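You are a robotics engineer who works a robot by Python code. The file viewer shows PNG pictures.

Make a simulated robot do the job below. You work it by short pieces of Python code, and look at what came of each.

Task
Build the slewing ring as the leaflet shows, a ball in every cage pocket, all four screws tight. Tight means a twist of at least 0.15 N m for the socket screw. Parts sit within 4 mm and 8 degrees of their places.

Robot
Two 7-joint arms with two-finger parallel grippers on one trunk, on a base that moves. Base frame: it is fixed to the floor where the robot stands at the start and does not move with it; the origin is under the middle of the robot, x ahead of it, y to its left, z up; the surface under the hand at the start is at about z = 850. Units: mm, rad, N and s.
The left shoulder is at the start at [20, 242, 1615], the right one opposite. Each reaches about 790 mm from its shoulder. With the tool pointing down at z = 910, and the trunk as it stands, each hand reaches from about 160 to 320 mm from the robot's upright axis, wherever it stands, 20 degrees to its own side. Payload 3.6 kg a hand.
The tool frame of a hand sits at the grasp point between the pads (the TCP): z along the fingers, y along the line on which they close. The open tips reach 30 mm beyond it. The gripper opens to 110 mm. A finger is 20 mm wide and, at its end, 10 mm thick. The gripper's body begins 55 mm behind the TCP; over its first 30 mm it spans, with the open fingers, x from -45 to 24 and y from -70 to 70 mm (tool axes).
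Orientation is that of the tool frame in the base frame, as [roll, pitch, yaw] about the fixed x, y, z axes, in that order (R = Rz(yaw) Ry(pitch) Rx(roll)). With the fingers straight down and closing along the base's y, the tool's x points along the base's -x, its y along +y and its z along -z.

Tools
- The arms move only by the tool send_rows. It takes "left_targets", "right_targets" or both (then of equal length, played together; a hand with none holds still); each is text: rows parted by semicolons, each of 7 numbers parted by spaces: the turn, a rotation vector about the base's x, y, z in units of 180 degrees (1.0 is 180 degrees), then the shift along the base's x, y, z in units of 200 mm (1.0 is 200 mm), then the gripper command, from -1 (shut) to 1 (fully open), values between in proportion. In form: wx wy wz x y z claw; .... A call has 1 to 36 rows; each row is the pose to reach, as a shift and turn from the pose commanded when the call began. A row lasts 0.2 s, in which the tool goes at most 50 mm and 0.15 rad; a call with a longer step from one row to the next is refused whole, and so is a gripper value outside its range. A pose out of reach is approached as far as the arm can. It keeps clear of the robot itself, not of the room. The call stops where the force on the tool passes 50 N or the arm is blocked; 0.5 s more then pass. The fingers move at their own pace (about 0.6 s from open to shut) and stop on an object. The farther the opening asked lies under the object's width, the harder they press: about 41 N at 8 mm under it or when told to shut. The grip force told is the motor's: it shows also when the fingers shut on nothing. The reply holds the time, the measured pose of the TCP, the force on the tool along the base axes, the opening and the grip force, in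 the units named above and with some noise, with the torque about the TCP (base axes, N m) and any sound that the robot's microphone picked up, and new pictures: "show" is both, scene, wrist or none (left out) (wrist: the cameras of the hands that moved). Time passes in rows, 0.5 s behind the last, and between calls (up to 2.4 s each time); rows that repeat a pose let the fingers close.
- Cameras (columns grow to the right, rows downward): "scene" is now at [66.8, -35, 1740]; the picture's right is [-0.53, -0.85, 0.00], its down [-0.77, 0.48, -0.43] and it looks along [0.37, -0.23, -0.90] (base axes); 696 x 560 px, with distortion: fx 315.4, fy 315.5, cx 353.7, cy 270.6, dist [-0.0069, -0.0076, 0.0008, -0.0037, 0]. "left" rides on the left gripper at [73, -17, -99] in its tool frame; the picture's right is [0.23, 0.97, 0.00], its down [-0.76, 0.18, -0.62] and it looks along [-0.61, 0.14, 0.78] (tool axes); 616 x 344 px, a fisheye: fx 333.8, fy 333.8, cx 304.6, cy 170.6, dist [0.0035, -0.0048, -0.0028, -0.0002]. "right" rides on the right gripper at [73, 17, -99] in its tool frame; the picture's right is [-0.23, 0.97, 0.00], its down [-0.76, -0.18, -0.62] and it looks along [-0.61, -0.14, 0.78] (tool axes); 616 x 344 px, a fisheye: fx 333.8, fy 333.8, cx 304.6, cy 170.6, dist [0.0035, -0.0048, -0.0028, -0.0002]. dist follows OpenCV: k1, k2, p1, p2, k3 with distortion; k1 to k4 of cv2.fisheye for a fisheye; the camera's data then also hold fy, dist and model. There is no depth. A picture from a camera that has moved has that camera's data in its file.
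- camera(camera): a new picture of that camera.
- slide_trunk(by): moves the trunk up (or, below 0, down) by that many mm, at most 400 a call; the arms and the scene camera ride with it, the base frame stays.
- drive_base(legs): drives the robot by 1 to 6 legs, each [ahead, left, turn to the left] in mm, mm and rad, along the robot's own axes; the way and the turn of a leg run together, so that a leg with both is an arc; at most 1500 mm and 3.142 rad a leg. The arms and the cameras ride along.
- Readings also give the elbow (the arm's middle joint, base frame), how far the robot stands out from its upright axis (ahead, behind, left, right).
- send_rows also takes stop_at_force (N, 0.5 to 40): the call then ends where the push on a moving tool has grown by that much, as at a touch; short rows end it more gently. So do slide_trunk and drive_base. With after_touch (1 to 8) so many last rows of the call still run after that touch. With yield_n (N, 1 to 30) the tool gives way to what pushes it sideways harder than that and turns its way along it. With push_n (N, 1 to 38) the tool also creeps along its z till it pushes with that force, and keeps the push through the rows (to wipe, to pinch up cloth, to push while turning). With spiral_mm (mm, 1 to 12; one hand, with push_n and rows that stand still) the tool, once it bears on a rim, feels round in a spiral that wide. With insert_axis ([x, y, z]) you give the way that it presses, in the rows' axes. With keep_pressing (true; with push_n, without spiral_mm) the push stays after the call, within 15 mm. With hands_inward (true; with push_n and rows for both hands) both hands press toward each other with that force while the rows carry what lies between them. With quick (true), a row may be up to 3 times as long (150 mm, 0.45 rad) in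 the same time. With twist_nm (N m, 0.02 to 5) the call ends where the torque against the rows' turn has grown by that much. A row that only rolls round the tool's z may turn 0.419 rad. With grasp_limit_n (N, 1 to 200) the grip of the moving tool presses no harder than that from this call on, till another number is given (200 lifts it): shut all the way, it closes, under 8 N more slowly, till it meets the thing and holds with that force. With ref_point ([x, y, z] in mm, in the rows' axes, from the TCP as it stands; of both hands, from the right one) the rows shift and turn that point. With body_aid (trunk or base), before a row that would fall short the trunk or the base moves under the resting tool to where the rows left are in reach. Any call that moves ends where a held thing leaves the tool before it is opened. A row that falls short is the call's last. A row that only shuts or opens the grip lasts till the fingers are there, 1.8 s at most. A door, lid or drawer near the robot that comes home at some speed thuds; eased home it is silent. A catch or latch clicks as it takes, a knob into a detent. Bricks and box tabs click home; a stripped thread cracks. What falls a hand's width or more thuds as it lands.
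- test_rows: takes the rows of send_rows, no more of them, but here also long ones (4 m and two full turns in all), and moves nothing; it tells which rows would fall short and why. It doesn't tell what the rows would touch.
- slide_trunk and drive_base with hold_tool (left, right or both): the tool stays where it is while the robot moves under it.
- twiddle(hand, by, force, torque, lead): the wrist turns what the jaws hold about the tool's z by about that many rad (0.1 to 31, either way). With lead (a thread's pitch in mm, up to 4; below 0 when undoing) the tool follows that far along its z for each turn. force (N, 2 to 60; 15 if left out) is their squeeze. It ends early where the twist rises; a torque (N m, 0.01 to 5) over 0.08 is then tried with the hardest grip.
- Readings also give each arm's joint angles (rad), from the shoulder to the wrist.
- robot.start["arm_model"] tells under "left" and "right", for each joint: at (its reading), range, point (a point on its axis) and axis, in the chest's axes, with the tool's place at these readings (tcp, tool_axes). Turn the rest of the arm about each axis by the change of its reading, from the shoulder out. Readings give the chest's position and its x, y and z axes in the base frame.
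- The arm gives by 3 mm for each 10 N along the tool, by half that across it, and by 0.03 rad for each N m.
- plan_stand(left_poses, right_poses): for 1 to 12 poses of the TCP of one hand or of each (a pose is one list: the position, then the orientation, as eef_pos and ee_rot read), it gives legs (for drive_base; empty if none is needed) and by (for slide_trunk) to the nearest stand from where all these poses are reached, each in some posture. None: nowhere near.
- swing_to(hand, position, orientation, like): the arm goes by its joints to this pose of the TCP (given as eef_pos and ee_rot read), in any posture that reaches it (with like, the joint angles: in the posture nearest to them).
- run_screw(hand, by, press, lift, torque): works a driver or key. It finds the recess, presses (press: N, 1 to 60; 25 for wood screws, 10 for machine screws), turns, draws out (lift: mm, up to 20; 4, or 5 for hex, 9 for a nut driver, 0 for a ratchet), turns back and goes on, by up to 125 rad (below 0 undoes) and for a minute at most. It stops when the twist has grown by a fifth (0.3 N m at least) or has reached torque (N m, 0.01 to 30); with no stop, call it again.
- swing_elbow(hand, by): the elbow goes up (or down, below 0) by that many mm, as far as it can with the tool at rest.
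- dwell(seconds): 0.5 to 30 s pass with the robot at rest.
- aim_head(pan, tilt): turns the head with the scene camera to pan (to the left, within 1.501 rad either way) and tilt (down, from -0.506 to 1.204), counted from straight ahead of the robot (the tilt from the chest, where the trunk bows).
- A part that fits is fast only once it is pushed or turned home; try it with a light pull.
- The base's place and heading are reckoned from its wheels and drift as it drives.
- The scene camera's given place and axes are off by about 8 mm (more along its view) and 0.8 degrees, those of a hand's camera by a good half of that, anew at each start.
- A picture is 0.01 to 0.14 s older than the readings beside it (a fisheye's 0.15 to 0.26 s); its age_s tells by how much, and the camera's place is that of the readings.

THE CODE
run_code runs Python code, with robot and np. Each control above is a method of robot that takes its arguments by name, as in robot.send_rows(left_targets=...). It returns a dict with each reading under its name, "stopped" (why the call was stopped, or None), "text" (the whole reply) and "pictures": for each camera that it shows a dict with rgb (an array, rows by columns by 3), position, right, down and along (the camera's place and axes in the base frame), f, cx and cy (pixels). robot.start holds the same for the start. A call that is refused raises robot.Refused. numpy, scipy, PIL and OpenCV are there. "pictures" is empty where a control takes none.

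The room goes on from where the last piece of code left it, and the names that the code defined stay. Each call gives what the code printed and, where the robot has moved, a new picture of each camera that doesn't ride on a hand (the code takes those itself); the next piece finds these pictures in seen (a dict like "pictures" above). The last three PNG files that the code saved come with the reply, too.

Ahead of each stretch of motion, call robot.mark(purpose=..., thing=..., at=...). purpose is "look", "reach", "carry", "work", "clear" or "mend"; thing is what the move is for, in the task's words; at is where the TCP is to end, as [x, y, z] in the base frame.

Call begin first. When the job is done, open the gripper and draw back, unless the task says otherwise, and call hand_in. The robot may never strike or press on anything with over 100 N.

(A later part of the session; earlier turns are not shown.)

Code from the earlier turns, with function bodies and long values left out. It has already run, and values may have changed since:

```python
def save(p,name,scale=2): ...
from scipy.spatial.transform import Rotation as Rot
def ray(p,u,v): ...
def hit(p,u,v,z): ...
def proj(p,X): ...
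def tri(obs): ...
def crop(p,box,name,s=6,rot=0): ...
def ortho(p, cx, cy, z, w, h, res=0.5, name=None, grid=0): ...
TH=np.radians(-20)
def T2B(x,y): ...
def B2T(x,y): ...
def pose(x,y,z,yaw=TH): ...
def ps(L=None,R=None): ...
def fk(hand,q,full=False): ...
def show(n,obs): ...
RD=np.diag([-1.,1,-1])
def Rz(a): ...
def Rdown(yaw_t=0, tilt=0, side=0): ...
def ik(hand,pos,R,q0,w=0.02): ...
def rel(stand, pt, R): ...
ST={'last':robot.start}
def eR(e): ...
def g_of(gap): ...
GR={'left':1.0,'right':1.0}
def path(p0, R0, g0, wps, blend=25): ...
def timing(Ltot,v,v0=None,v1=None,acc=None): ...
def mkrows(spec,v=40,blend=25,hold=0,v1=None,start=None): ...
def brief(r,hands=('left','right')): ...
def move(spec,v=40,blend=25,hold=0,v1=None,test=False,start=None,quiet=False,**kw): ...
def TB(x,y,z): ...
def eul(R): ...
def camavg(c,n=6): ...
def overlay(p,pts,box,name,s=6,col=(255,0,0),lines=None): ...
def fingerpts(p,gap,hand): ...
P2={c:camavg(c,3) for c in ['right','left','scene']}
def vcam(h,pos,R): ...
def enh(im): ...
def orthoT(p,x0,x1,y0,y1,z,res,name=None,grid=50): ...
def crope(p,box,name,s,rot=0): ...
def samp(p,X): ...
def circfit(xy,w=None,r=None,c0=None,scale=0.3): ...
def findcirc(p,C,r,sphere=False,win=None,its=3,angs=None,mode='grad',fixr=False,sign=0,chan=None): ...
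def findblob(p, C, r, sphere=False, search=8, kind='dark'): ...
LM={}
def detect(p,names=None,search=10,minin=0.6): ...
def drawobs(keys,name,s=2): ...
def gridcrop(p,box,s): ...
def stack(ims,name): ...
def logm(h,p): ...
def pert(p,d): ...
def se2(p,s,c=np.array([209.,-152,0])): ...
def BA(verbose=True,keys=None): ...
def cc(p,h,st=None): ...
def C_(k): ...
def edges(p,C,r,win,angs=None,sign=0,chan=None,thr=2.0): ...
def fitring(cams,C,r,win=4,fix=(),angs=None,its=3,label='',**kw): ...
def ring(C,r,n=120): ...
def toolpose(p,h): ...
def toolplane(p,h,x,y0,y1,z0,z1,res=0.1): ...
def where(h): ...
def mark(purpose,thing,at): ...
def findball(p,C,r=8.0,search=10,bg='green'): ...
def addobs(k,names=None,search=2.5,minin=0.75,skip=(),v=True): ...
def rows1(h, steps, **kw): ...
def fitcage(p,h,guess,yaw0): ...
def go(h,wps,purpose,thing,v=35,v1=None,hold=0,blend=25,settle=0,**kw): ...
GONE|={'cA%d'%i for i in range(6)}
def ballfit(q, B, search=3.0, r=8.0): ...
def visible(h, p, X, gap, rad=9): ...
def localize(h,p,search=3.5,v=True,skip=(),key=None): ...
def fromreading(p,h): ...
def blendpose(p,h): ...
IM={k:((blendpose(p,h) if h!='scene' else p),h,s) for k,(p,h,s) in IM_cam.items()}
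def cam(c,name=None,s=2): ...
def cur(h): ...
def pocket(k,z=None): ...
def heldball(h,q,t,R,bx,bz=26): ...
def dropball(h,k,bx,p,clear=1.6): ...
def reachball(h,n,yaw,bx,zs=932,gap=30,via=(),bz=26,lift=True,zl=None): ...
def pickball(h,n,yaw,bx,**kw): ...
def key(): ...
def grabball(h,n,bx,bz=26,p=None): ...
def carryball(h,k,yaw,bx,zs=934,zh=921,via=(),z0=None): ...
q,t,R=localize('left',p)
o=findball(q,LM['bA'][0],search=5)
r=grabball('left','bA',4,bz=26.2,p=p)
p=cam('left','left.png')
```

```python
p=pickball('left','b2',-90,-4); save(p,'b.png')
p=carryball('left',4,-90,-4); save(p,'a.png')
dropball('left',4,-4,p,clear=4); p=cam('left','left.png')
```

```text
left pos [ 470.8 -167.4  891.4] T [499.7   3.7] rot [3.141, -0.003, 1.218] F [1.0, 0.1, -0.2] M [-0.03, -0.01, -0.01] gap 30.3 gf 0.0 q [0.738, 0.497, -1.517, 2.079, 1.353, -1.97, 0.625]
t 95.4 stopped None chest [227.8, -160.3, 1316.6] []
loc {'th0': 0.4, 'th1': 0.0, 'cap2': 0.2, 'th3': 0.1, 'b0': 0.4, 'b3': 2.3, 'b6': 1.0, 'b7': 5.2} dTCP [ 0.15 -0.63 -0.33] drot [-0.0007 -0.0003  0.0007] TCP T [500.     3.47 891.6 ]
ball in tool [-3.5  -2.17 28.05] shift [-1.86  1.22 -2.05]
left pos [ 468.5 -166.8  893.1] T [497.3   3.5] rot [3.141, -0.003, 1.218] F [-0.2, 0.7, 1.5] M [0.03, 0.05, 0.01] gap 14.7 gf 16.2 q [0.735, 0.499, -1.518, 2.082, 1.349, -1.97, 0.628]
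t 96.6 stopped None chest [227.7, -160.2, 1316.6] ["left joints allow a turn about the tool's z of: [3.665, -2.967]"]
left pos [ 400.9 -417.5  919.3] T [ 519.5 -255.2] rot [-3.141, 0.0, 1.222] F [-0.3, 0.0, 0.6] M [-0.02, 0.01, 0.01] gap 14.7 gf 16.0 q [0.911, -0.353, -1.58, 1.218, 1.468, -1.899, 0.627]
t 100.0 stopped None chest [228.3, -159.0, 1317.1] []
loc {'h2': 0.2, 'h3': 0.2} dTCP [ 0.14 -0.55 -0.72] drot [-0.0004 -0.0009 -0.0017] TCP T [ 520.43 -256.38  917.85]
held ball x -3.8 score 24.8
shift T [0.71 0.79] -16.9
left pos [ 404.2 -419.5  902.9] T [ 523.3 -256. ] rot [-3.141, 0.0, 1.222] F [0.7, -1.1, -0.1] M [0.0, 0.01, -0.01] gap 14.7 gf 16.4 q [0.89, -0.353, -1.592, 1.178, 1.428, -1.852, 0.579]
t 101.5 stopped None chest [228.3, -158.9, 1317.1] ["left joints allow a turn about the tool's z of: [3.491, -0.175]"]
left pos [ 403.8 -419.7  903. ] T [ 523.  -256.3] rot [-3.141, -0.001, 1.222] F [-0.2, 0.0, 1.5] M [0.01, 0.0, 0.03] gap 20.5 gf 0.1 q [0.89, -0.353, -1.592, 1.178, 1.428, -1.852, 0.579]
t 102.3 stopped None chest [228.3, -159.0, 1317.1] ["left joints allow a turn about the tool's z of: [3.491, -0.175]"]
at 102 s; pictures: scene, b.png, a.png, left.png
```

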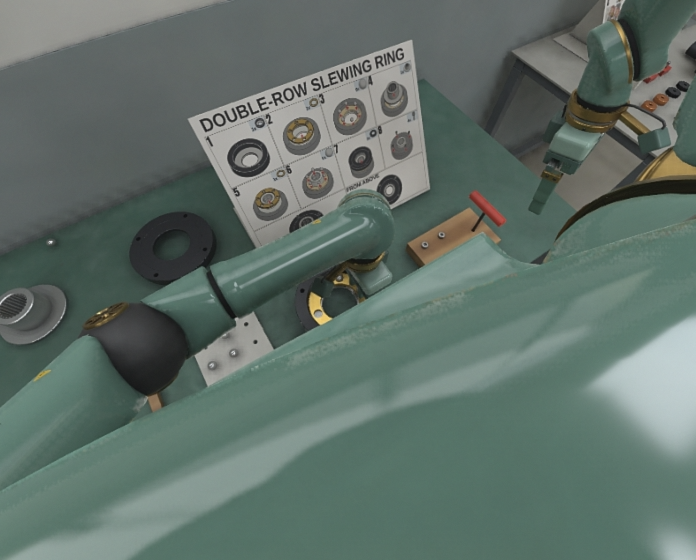

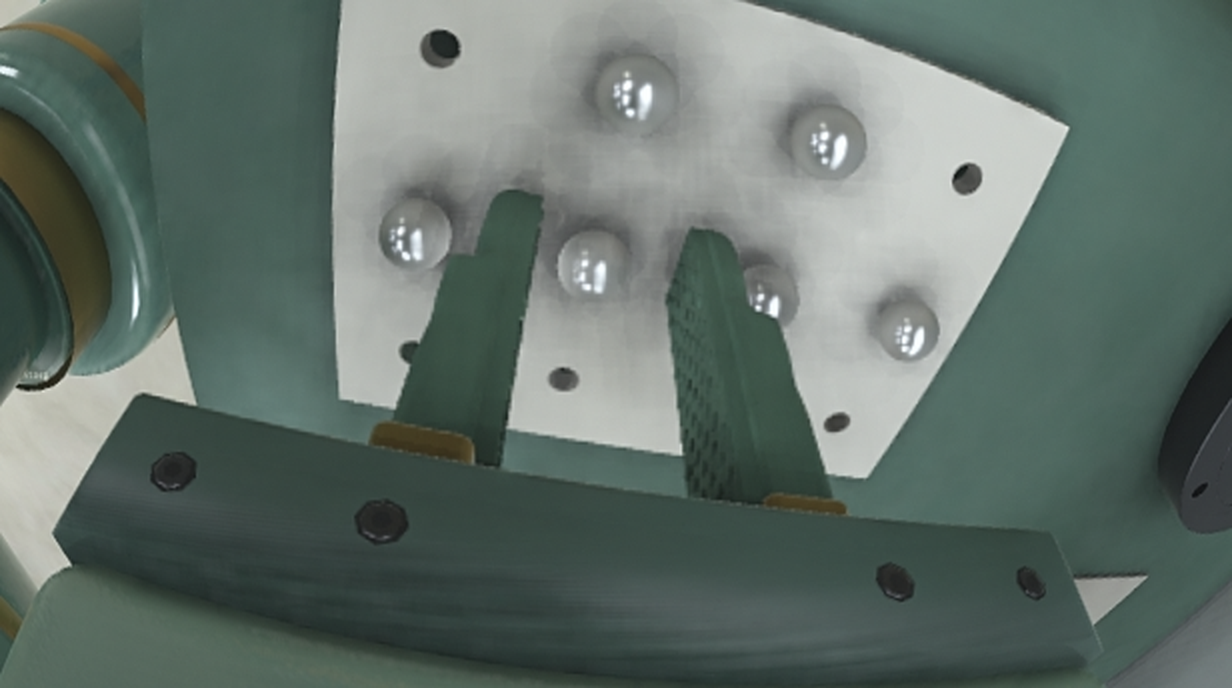

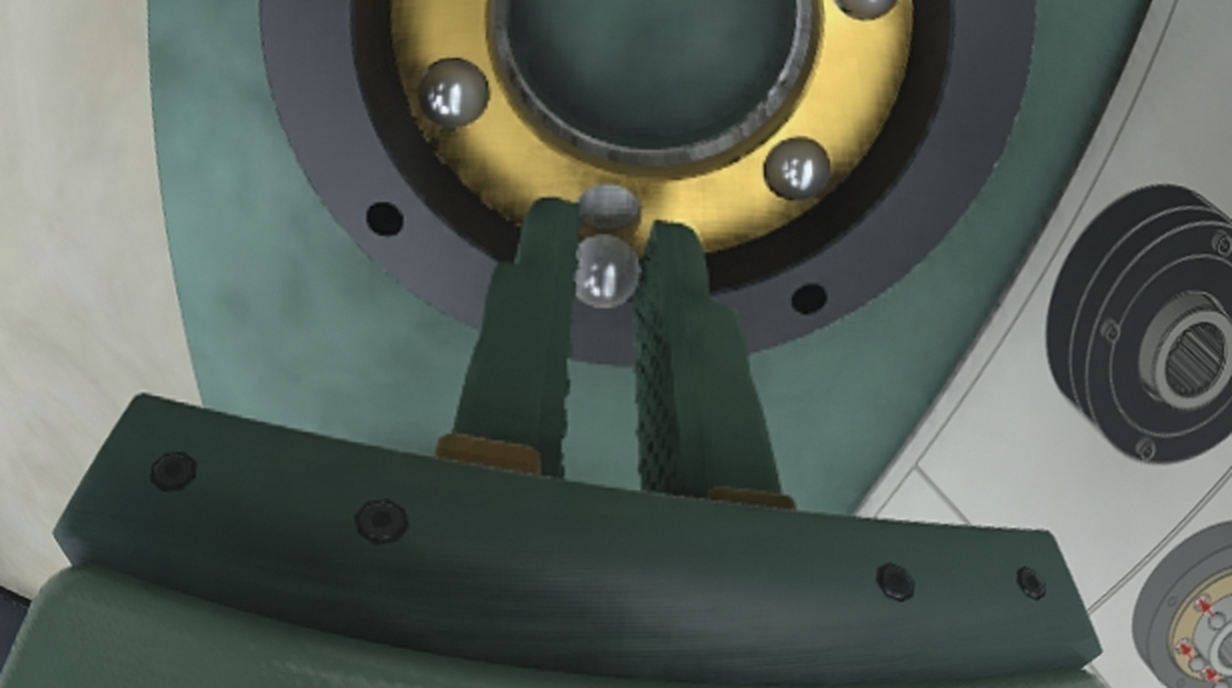

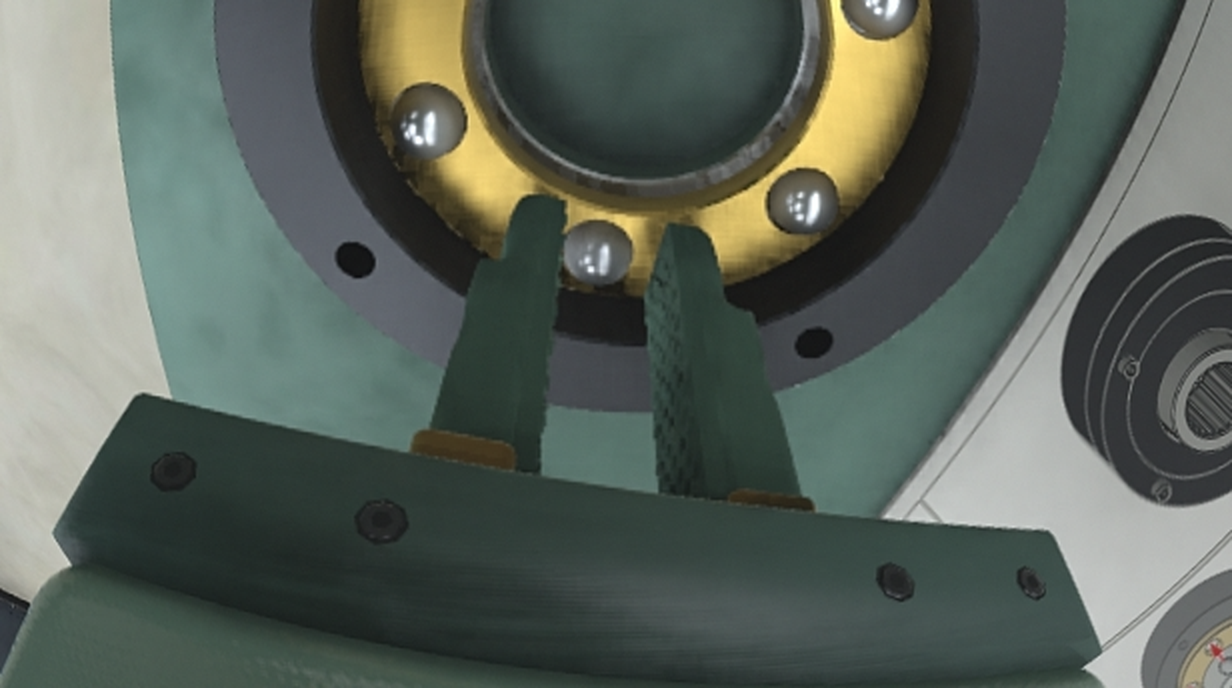

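```python
CMD={}; LOG=[]
def send(rows,**kw):
    hs=[h for h in ['left','right'] if h+'_targets' in rows]
    for h in hs:
        if h not in CMD: CMD[h]=cur(h)
    r=robot.send_rows(**rows,**kw); ST['last']=r
    for h in hs:
        last=np.array(rows[h+'_targets'].split(';')[-1].split(),float)
        t=np.array(r[h+'_eef_pos'],float); R=eR(r[h+'_ee_rot'])
        if r['stopped'] or any(k in kw for k in('push_n','yield_n','ref_point','body_aid')): CMD.pop(h); continue
        CMD[h]=(CMD[h][0]+last[3:6]*200,Rot.from_rotvec(last[:3]*np.pi).as_matrix()@CMD[h][1])
        e=t-CMD[h][0]; LOG.append((h,r['clock'],np.linalg.norm(last[3:6])*200,e,Rot.from_matrix(R@CMD[h][1].T).as_rotvec(),r[h+'_wrist_force']))
        print('   err T',np.round(np.r_[B2T(*e[:2]),e[2]],1),'len %.0f'%LOG[-1][2])
    return r
def rows1(h,steps,**kw):
    s='; '.join('0 0 0 %.5f %.5f %.5f %.5f'%(d[0]/200,d[1]/200,d[2]/200,g_of(d[3])) for d in steps)
    r=send({h+'_targets':s},**kw); GR[h]=g_of(steps[-1][3]); brief(r,[h]); return r
def go(h,wps,purpose,thing,v=35,v1=None,hold=0,blend=25,settle=0,start=None,**kw):
    spec={h:wps}; st={h:start or cur(h)}
    rows=mkrows(spec,v,blend,hold,v1,st); t=robot.test_rows(**rows)
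    if 'every row' not in t['text']: print('NOT MOVED:',t['text']); raise RuntimeError('reach')
    mark(purpose,thing,wps[-1][0]); r=send(rows,**kw); GR[h]=wps[-1][2]
    if settle: 
        if r['stopped']: brief(r,[h])
        r2=robot.dwell(seconds=settle); ST['last']=r2; r2['stopped']=r['stopped']; r=r2
        if h in CMD: e=np.array(r[h+'_eef_pos'])-CMD[h][0]; print('   settled err T',np.round(np.r_[B2T(*e[:2]),e[2]],1))
    brief(r,[h]); return r
def brief(r,hands=('left','right')):
    for h in hands:
        p=np.array(r[h+'_eef_pos']); F=np.array(r[h+'_wrist_force']); M=np.array(r[h+'_moment'])
        e=Rot.from_matrix(Rz(-TH)@eR(r[h+'_ee_rot'])@RD.T).as_euler('ZYX',degrees=True)
        print(h,'T',np.round(np.r_[B2T(*p[:2]),p[2]],1),'ypr',np.round(e,1),'F_T',np.round(np.r_[B2T(*F[:2]),F[2]],1),'M_T',np.round(np.r_[B2T(*M[:2]),M[2]],2),'gap',r[h+'_finger_gap'],'gf',r[h+'_grasp_force'],'q',np.round(r[h+'_joint angles'],2),'t',r['clock'])
    known=('clock','left_','right_','trunk travel','robot x','stands out','chest','head pan','left joints allow','right joints allow')
    ex=[l for l in r['text'].split('\n') if not l.startswith(known)]
    if ex: print('   !!',ex)
def grabball(h,n,bx,bz=25.8,p=None):
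    p=p or camavg(h,2); q,t,R=localize(h,p); B=LM[n][0]
    o=findball(q,B,search=4) if LM[n][2]=='ball' else None
    if o and o['inl']>0.6: B=hit(q,*o['uv'],B[2]); print('seen',np.round(B2T(*B[:2]),1),o['r'],o['inl'])
    b=R.T@(B-t); d=R@(b-[bx,0,bz]); print('ball in tool',np.round(b,2),'shift',np.round(d,2))
    assert np.linalg.norm(d)<9
    z0=ST['last'][h+'_eef_pos'][2]; dz=d[2]; d[:2]*=0.7
    mark('reach','ball',t+d)
    r=rows1(h,[(*(d*0.8),27),(*d,24)]); e=r[h+'_eef_pos'][2]-(z0+dz)
    r=rows1(h,[(0,0,-e,20),(0,0,-e,11)] if e>1.8 else [(0,0,0,11)]); GONE.add(n); return r
p=pickball('left','b5',-90,4); save(p,'b.png')
p=carryball('left',1,-90,4); save(p,'a.png')
dropball('left',1,4,p,clear=4); p=cam('left','left.png')
```

```text
err T [-1.1 -1.9  2.3] len 252
   settled err T [-1.  -1.9  2.4]
left T [536.9  -5.8 894.3] ypr [-90.   -0.3  -0.2] F_T [-1.3  0.2 -0.4] M_T [ 0.    0.   -0.02] gap 29.3 gf 0.1 q [ 0.88  0.47 -1.58  1.97  1.41 -1.84  0.55] t 105.4
loc {'th0': 0.2, 'th2': 0.2, 'cap2': 0.2, 'b6': 1.1} dTCP [ 0.74 -0.04 -0.27] drot [ 0.0003 -0.0018  0.0006] TCP T [537.55  -4.52 894.14]
ball in tool [ 4.67  0.41 30.69] shift [ 0.6   0.48 -4.9 ]
   err T [-0.  -0.9  1.1] len 5
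left T [538.2  -4.4 888.1] ypr [-90.   -0.3  -0.2] F_T [ 0.6 -0.6  0.9] M_T [0.03 0.01 0.01] gap 23.6 gf 0.0 q [ 0.87  0.47 -1.58  1.95  1.39 -1.82  0.52] t 106.3
   err T [ 0.6 -0.2  0.8] len 0
left T [538.8  -3.8 887.8] ypr [-90.   -0.3  -0.2] F_T [ 0.2  0.3 -0.4] M_T [0.01 0.   0.01] gap 14.6 gf 16.0 q [ 0.87  0.47 -1.58  1.95  1.39 -1.82  0.52] t 106.9
   err T [1.2 0.7 0.2] len 168
   settled err T [1.3 0.7 0.1]
left T [ 520.8 -166.7  919.8] ypr [-90.   -0.1   0.2] F_T [ 0.2 -0.   0.1] M_T [ 0.01 -0.02  0.  ] gap 14.6 gf 15.9 q [ 0.94 -0.05 -1.61  1.62  1.53 -1.96  0.76] t 109.6
loc {'h0': 0.2, 'h1': 0.1} dTCP [ 0.67 -0.97 -0.47] drot [-0.0007 -0.001  -0.0016] TCP T [ 520.85 -167.45  919.55]
held ball x 1.8 score 24.3
shift T [-0.49  2.27] -18.5
   err T [ 1.  -1.5 -0.5] len 19
left T [ 520.  -166.7  900.6] ypr [-90.    0.    0.2] F_T [ 0.5 -0.8 -0.2] M_T [-0.01 -0.   -0.02] gap 14.6 gf 16.8 q [ 0.91 -0.05 -1.62  1.58  1.47 -1.92  0.71] t 110.8
   err T [ 0.5 -1.5 -0.1] len 0
left T [ 519.5 -166.7  901. ] ypr [-90.    0.    0.2] F_T [-0.3 -1.3  0.3] M_T [-0.01 -0.03  0.02] gap 20.6 gf 0.1 q [ 0.91 -0.05 -1.62  1.58  1.47 -1.92  0.71] t 111.6
at 112 s; pictures: scene, b.png, a.png, left.png
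```

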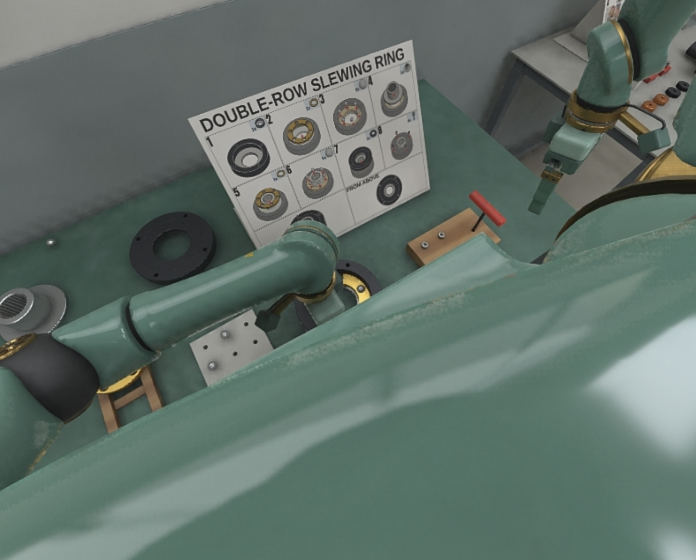

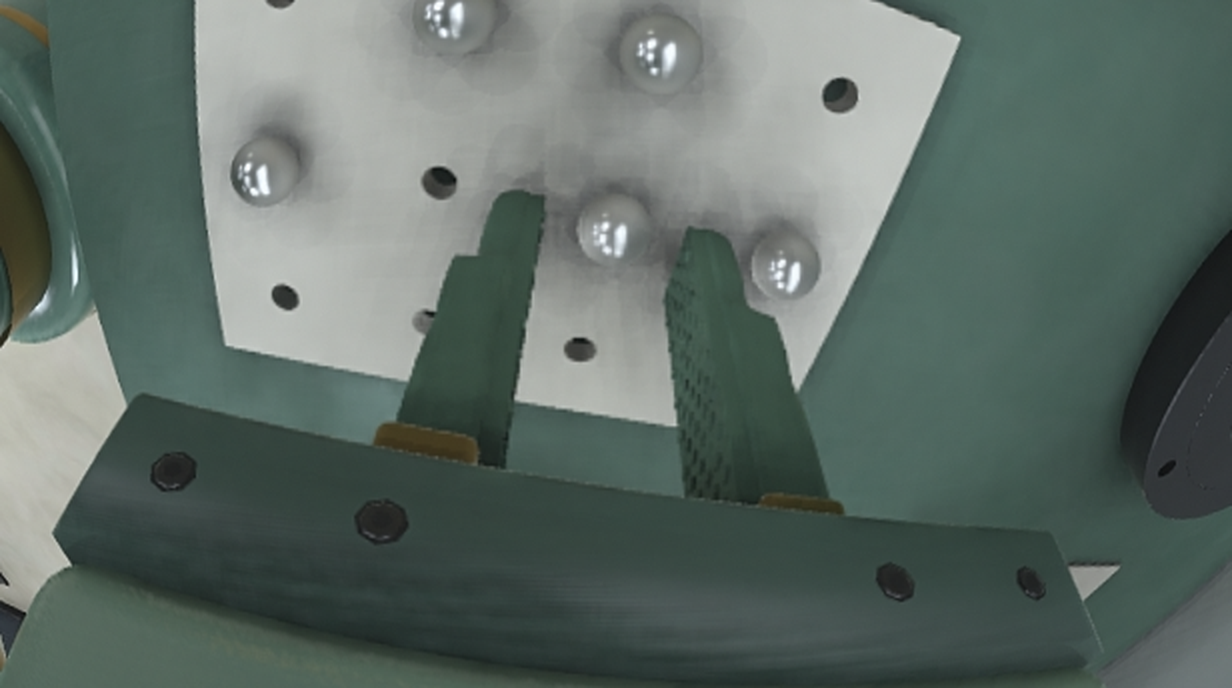

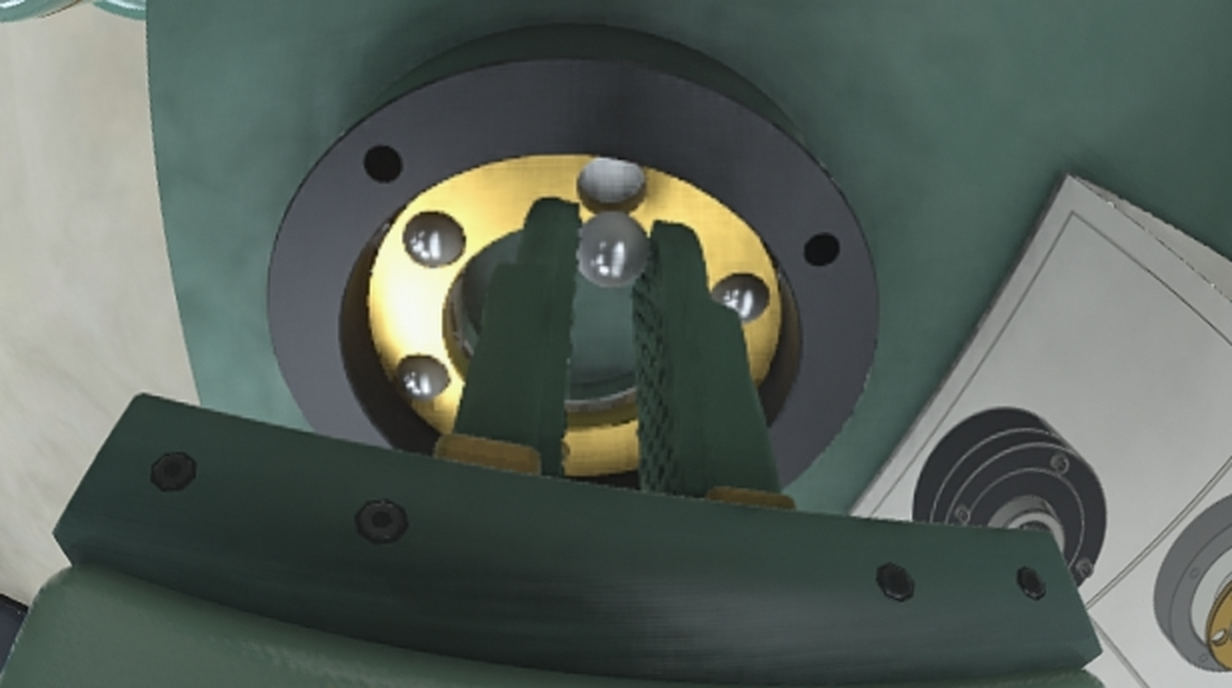

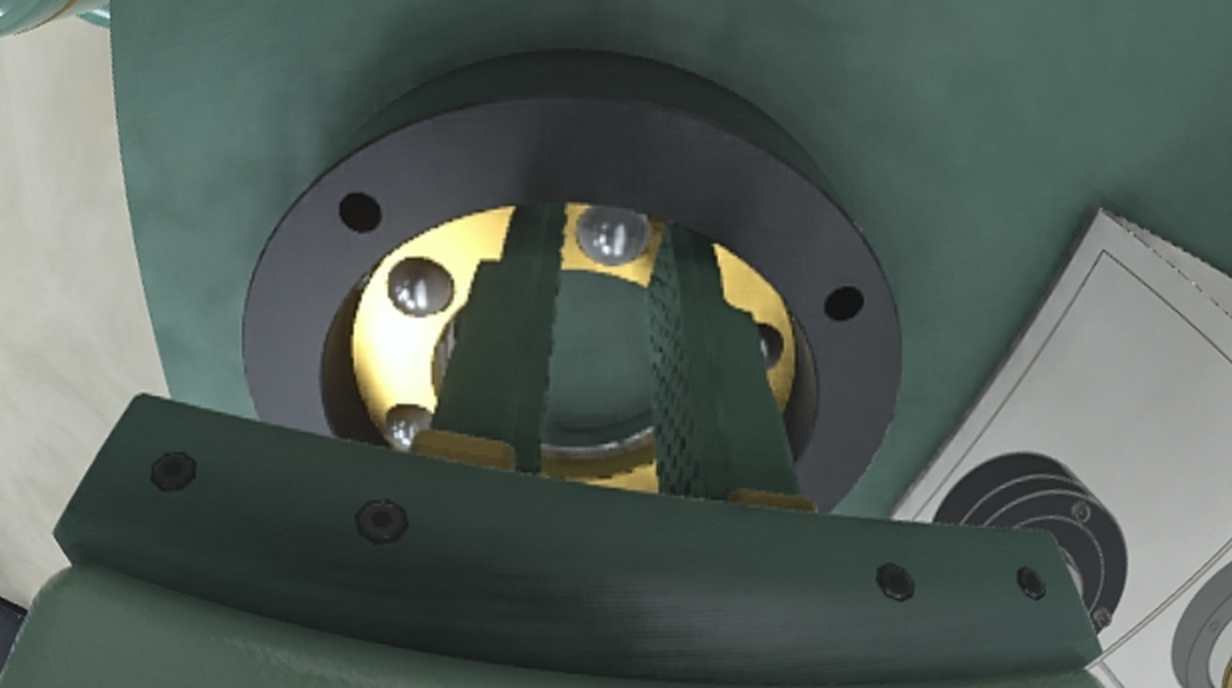

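```python
t,R=cur('left'); Rl=Rdown(-76,33); pl=TB(780,140,1000)
print(np.round(proj(vcam('left',pl,Rl),[TB(x,y,858) for x in (860,990) for y in (-130,-550)])))
go('left',[(np.r_[t[:2],940],R,GR['left']),(TB(575,-30,965),Rdown(-85,10),g_of(80)),(pl,Rl,1.0)],'look','missing ball',v=40,settle=0.5)
p=camavg('left',4); save(p,'left.png'); PL=p; crope(p,(170,0,470,250),'a.png',4,180)
```

```text
[[286. 132.]
 [223. 192.]
 [368. 158.]
 [272. 204.]]
   err T [-1.  -1.   0.6] len 413
   settled err T [-1.3 -0.9  0.3]
left T [777.6 139.9 999.9] ypr [-75.8 -32.7  -0.3] F_T [0.6 0.1 0.4] M_T [-0.01 -0.01  0.01] gap 109.2 gf 0.0 q [ 0.92  0.75 -0.95  1.43  1.9  -1.42 -0.47] t 115.5
at 115 s; pictures: scene, left.png, a.png
```

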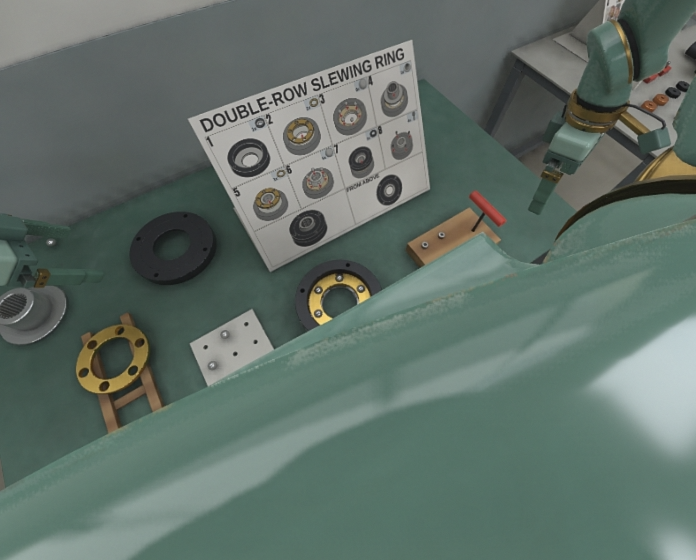

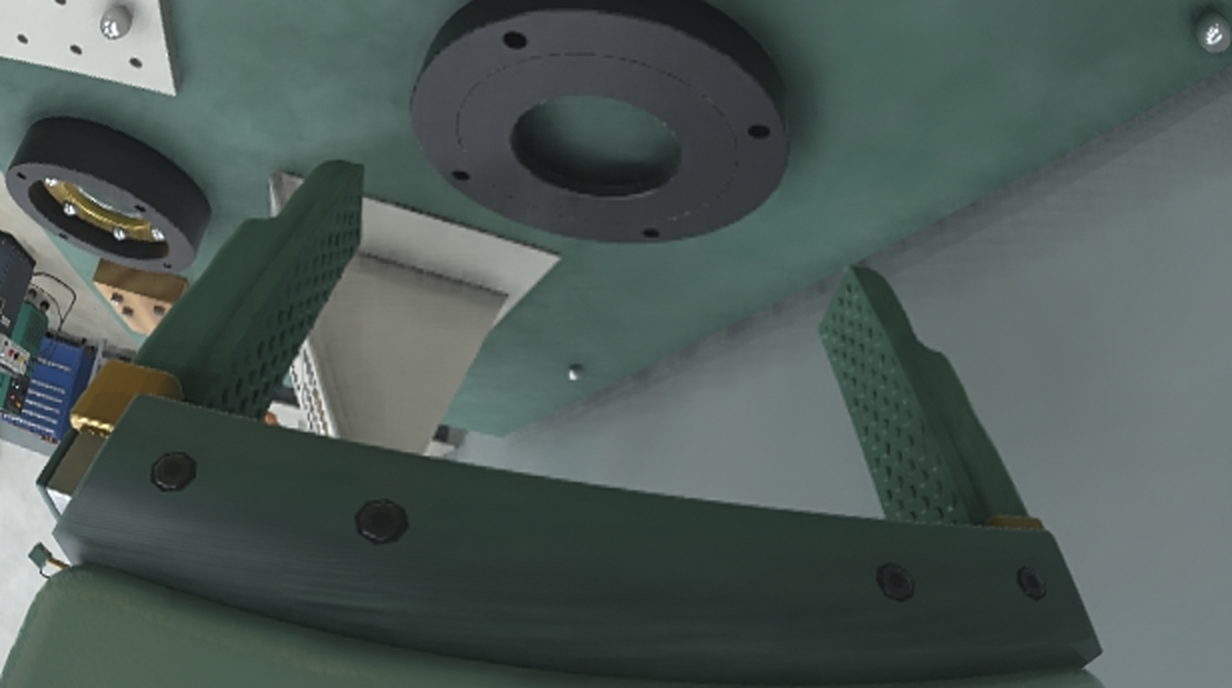

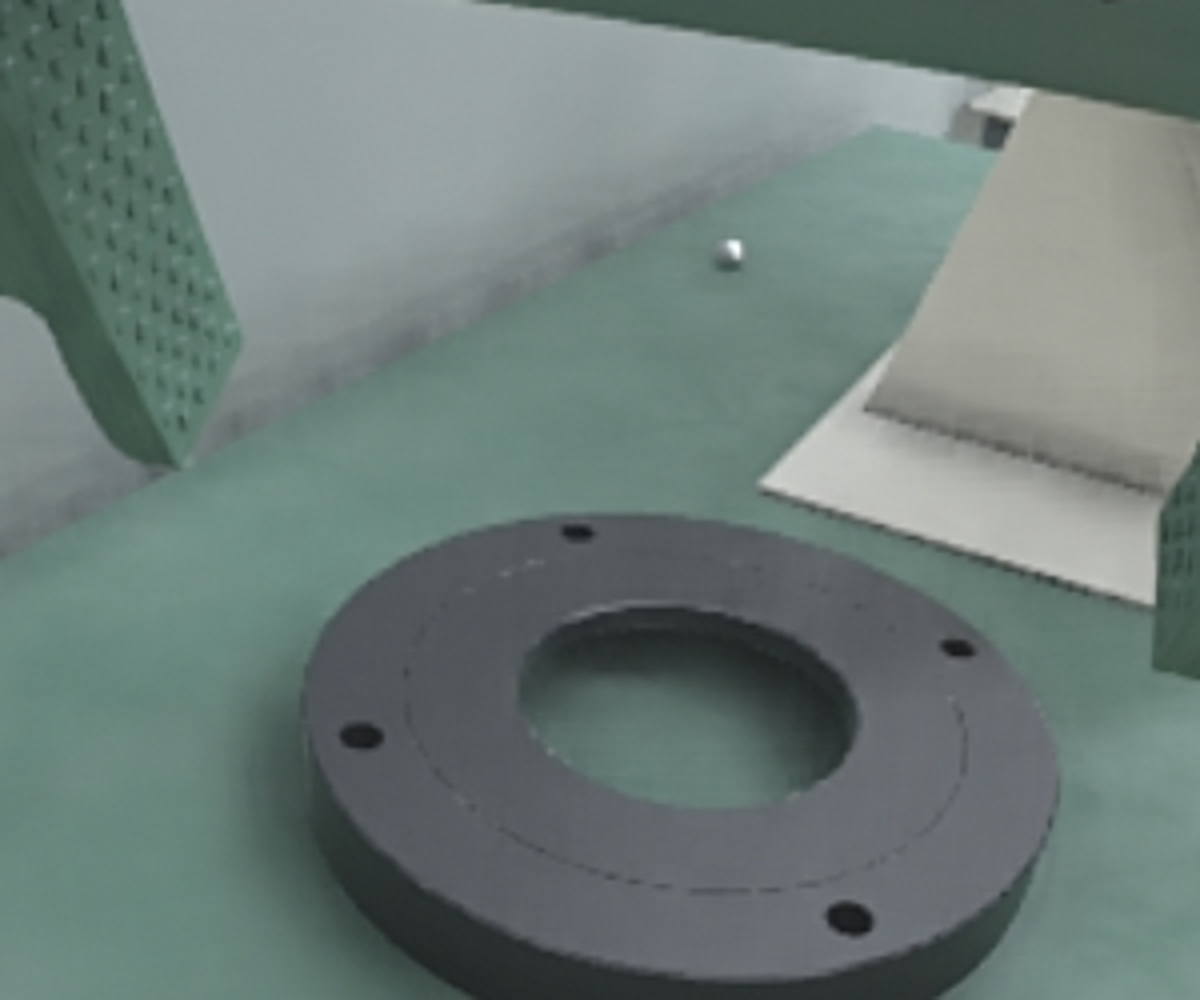

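```python
IM['L20']=(PL,'left',1); addobs('L20',[n for n in LM if n not in GONE],search=4)
q=C_('L20')
X=hit(q,286.8,186.3,858); o=findball(q,X,search=8); X=hit(q,*o['uv'],858); print('ball',B2T(*X[:2]),o['r'],o['uv'])
LM['bG']=(X,8.0,'ball')
for n,uv,z in [('plate corner',(280,127.5),852),('strut foot',(253.5,147),852),('strut foot2',(180,126),852),('plate front',(137,86),852),('table back',(400,142),850),('table back',(560,69),850),('table corner',(251,217.5),850)]:
    print(n,np.round(B2T(*hit(q,*uv,z)[:2]),1))
S5=C_('S5'); S4=C_('S4'); R1=C_('R1'); R2=cc(P2['right'],'right')
show('TL',[(S5,189.3,119.7),(S4,214.3,167.3),(R1,388.5,208.7)])
show('TR',[(S5,412,41.7),(S4,397.7,95.3),(R1,94.3,232),(R2,325,196)])
show('BL',[(S5,270.7,271.3),(S4,278,287),(C_('L2'),120,74)])
```

```text
L20 {'h0': [-0.4, 0.4, 0.0, 4.0], 'cap0': [-1.1, 0.9, 0.0, 4.3], 'h1': [0.3, -0.2, 0.0, 4.0], 'cap1': [-0.3, 0.9, 0.0, 4.4], 'h2': [-0.1, -0.2, 0.0, 4.6], 'cap2': [-0.5, 1.4, 0.0, 4.1], 'h3': [-0.8, 1.0, 0.0, 3.8], 'th3': [0.7, 1.0, 0.0, 3.8], 'cap3': [-1.3, 1.3, 0.0, 4.4], 'b7': [0.3, 0.2, -0.4, 8.1]}
ball [ 943.88951016 -338.86118265] 5.892038729654719 [286.58354735 186.83159879]
plate corner [ 845.  -121.4]
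strut foot [ 835.3 -207.5]
strut foot2 [ 721.7 -207.4]
plate front [ 657.6 -124.1]
table back [987.7 -58.5]
table back [1000.8  166.1]
table corner [ 996.3 -775.1]
TL [ 708.3 -393.8 1116.5] T [ 800.3 -127.8] [array([-0.3, -0.4]), array([-0.1,  1.1]), array([-0.8,  0.6])]
TR [ 563.8 -782.3 1115.2] T [ 797.4 -542.3] [array([ 0.1, -0.4]), array([-0.3, -0.2]), array([-1.1,  0. ]), array([ 1.1, -1.1])]
BL [ 574.6 -345.   848.8] T [ 658.  -127.7] [array([-0.1,  0.1]), array([-0.2, -0.5]), array([ 0.2, -0.8])]
at 115 s; pictures: none, as the robot has not moved
```

```python
q=C_('L1')
for uv in [(278,163),(300,176),(340,190),(378,203)]: print('wall/floor',np.round(B2T(*hit(q,*uv,0)[:2])))
HUB=TB(814.0,296.0,896.5); Rh=Rdown(-25)
go('left',[(np.r_[HUB[:2],955],Rh,g_of(94)),(np.r_[HUB[:2],912],Rh,g_of(94))],'reach','hub',v=36,v1=5,settle=0.5)
p=camavg('left',3); save(p,'left.png'); q=cc(p,'left'); t,R=where('left')
a=fitring([q],HUB,23.1,2.5,fix='z',label='bore'); b=fitring([q],HUB,34.8,2.5,fix='z',label='top outer'); c=fitring([q],[*HUB[:2],855.5],60,3,fix='z',label='flange')
overlay(q,np.vstack([ring(x[:3],x[3]) for x in (a,b,c)]),(150,0,460,250),'a.png',4)
```

```text
wall/floor [1004.  662.]
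wall/floor [1014.  795.]
wall/floor [ 978. 1019.]
wall/floor [ 940. 1252.]
   err T [ 0.3  0.5 -1.1] len 182
   settled err T [ 0.4  0.2 -0.9]
left T [815.9 297.  911.4] ypr [-25.1  -0.3   0.3] F_T [-0.7  0.2 -0.9] M_T [0.01 0.03 0.  ] gap 94.8 gf 0.0 q [ 1.09  0.57 -1.15  0.77  1.64 -1.57  0.19] t 119.3
left TCP T [815.4  296.84] z 912.36 yaw/pitch/roll [-25.06  -0.34   0.32]
bore T [814.48 295.91] z 896.50 r 23.05 n 87 inl 0.63
top outer T [814.35 295.45] z 896.50 r 34.75 n 88 inl 0.81
flange T [813.49 295.61] z 855.50 r 59.47 n 62 inl 0.73
at 119 s; pictures: scene, left.png, a.png
```

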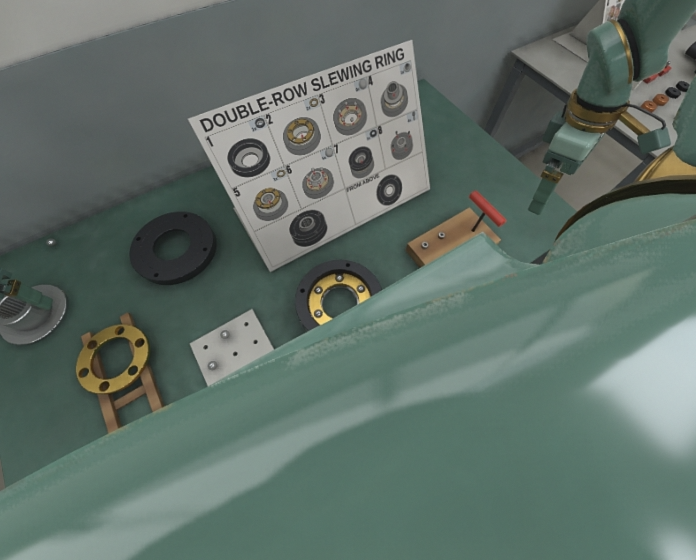

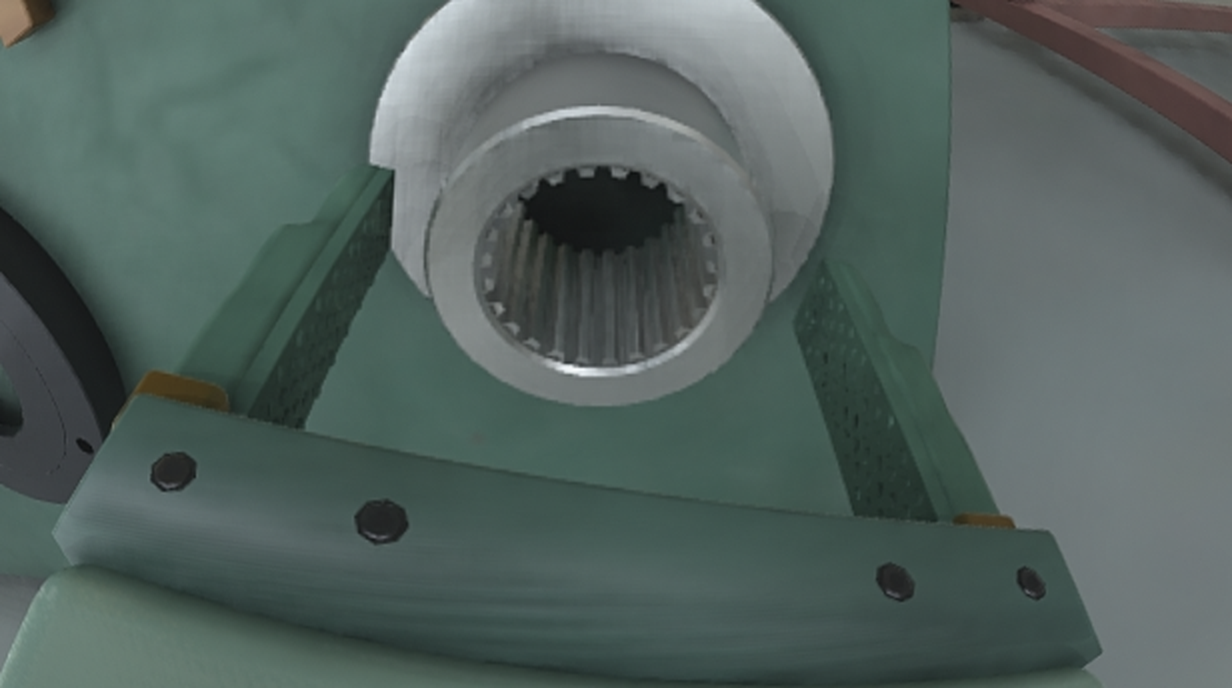

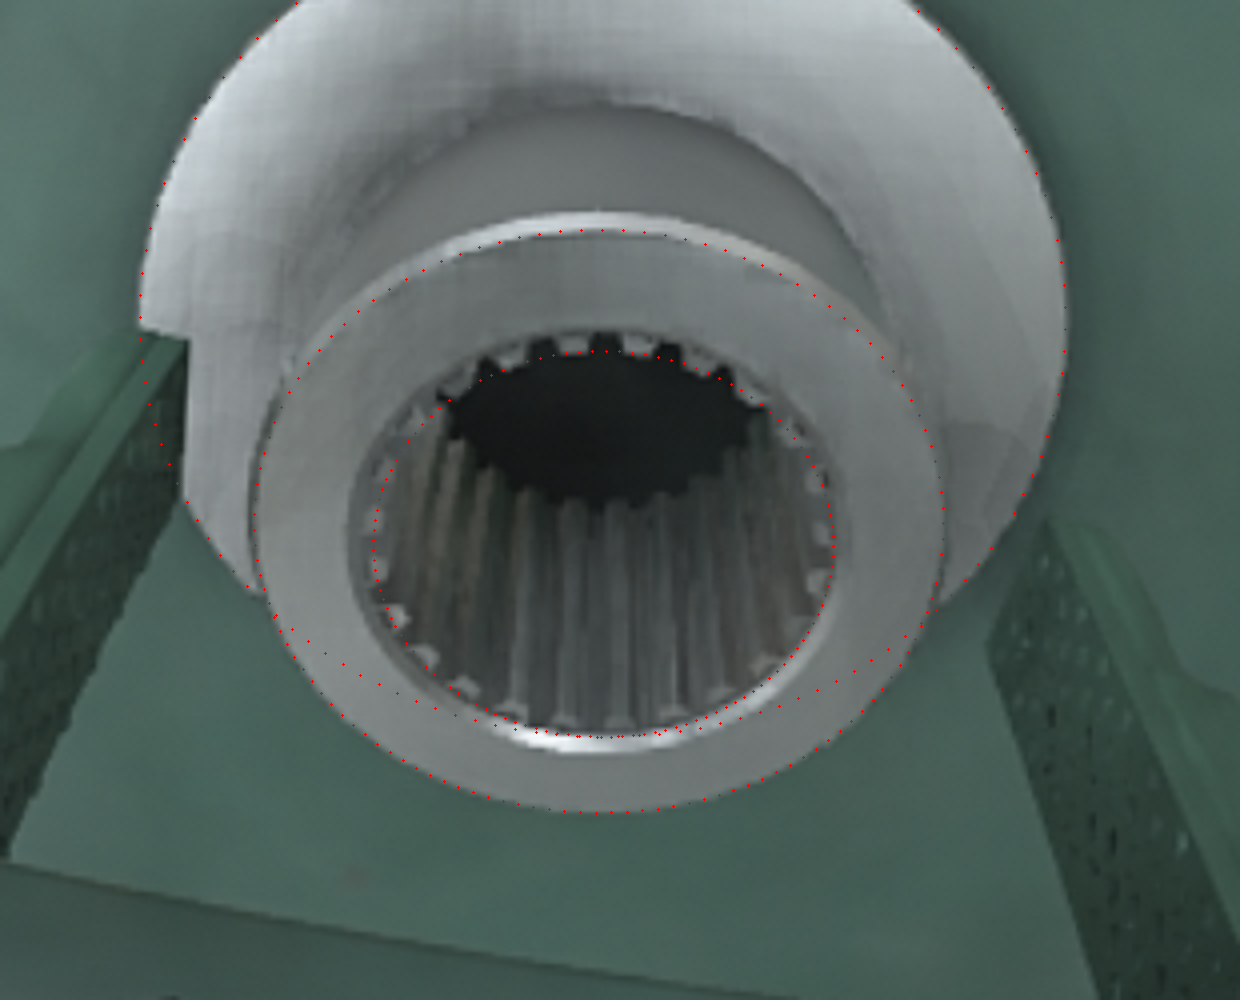

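```python
t,R=cur('left'); d=TB(814.2,295.7,906.5)-t; mark('reach','hub',t+d)
rows1('left',[(*(d*0.7),86),(*d,76),(*d,0)])
t,R=cur('left')
r=go('left',[(t+[0,0,25],R,-1)],'carry','hub',v=12,settle=0.5)
p=camavg('left',3); q=cc(p,'left'); t,R=where('left'); save(p,'left.png')
z=t[2]-10
b=fitring([q],[*t[:2],z],34.75,2.5,fix='r',label='top outer'); c=fitring([q],[*t[:2],z-41],59.7,3,fix='r',label='flange')
print(R.T@(b[:3]-t),R.T@(c[:3]-t))
```

```text
err T [ 0.1 -0.9  0.9] len 6
left T [814.4 294.7 907.4] ypr [-25.1  -0.1   0.1] F_T [-2.6 -1.5  1.1] M_T [ 0.23 -0.4  -0.03] gap 70.2 gf 40.9 q [ 1.08  0.56 -1.15  0.75  1.64 -1.56  0.18] t 120.6
   err T [ 0.2 -0.4  0.3] len 25
   settled err T [ 0.2 -0.2  0. ]
left T [814.5 295.4 931.5] ypr [-25.1  -0.2   0.1] F_T [  0.1   0.  -11.7] M_T [ 0.04 -0.05  0.03] gap 70.2 gf 40.8 q [ 1.1   0.62 -1.14  0.87  1.67 -1.64  0.26] t 123.0
left TCP T [813.29 295.98] z 931.92 yaw/pitch/roll [-24.99  -0.2    0.1 ]
top outer T [814.15 296.03] z 922.14 r 34.75 n 87 inl 0.82
flange T [813.78 296.12] z 881.52 r 59.70 n 65 inl 0.66
[-0.72531614  0.39531163  9.78553941] [-0.21164053  0.24732394 50.40667753]
at 123 s; pictures: scene, left.png
```

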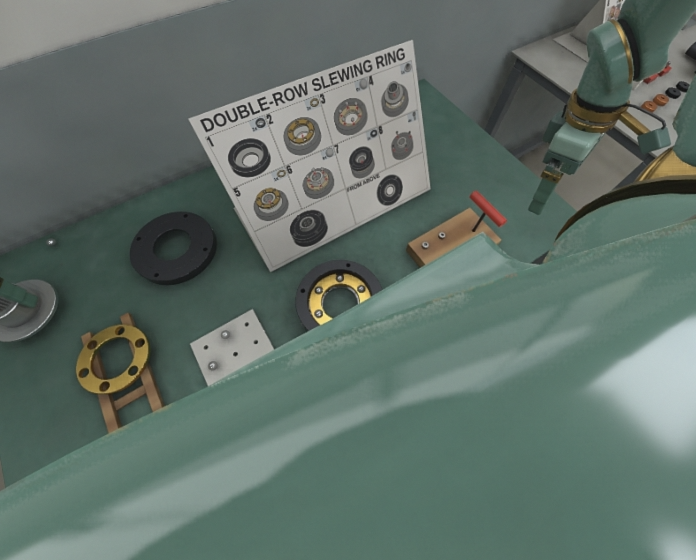

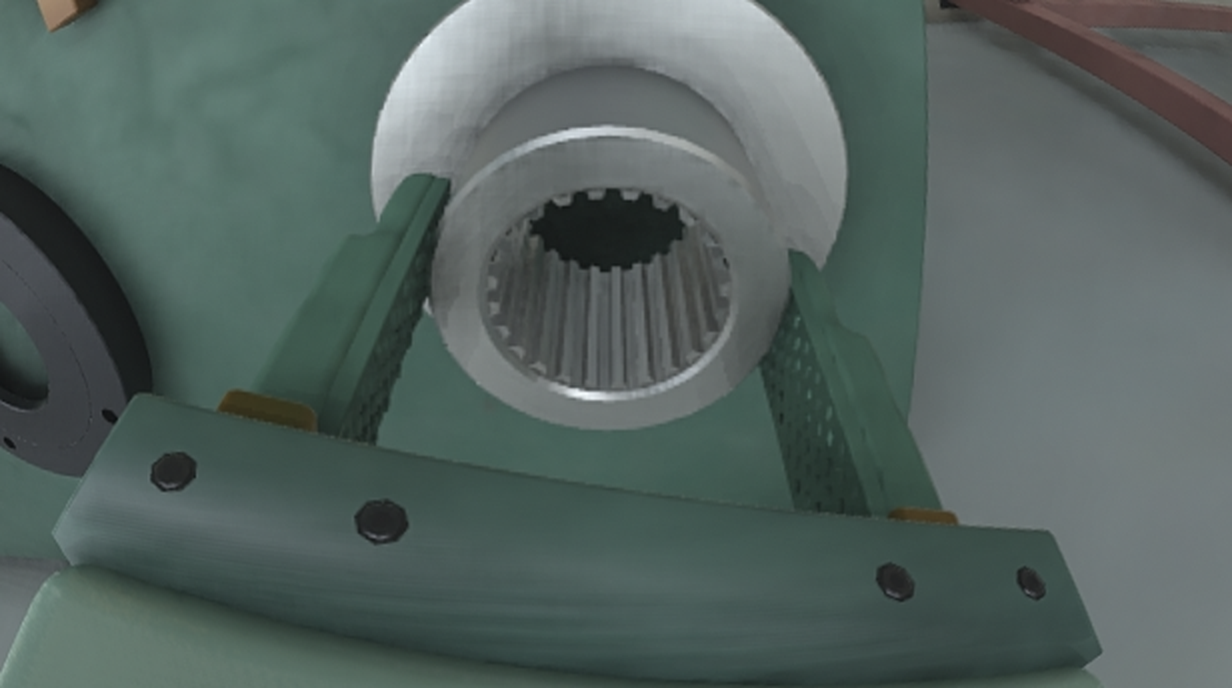

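```python
HC=np.mean([LM['h%d'%i][0] for i in range(4)],0); print(B2T(*HC[:2]),HC[2])
hb=np.array([-0.3,0.3,0]); tp=HC-Rh@hb
r=go('left',[(TB(770,250,958),Rh,-1),(TB(580,-20,958),Rh,-1),(np.r_[tp[:2],958],Rh,-1),(np.r_[tp[:2],947],Rh,-1)],'carry','hub',v=34,v1=4,blend=30,settle=0.6)
p=camavg('left',3); save(p,'left.png'); q,t,R=localize('left',p,skip=['h0','h1','h2','h3'])
z=t[2]-10
b=fitring([q],[*t[:2],z],34.75,2.5,fix='r',label='top outer'); c=fitring([q],[*t[:2],z-40.6],59.7,2.5,fix='r',label='flange')
print(R.T@(b[:3]-t),R.T@(c[:3]-t))
for i in range(4):
    o=findblob(q,LM['h%d'%i][0],4.4,search=3)
    if o: print(i,np.round(B2T(*(o['C']-LM['h%d'%i][0])[:2]),2),o['r'],o['inl'])
```

```text
[ 520.18290912 -210.16926102] 883.9864599881009
   err T [-0.9 -0.7  2.5] len 585
   settled err T [-0.7 -0.7  2.9]
left T [ 520.2 -211.3  949.5] ypr [-24.8  -0.2  -0.2] F_T [  0.   -0.3 -12.9] M_T [ 0.01 -0.05  0.  ] gap 70.2 gf 41.2 q [ 1.03 -0.19 -1.62  1.51  1.62 -1.96  1.92] t 128.1
loc {'th0': 0.1, 'th3': 0.1} dTCP [ 0.12 -0.07 -0.12] drot [ 0.     -0.0001 -0.0006] TCP T [ 519.6  -211.29  949.55]
top outer T [ 520.45 -211.26] z 939.82 r 34.75 n 89 inl 0.87
flange T [ 519.6  -211.33] z 897.90 r 59.70 n 70 inl 0.56
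[-0.72288031  0.39941203  9.73429204] [ 0.17442101  0.0651955  51.65269252]
0 [0.1  2.96] 3.4671510931976557 0.5
2 [ 0.01 -0.41] 4.5164203513799945 1.0
3 [-0.23 -1.67] 3.7724995961766647 0.5416666666666666
at 128 s; pictures: scene, left.png
```

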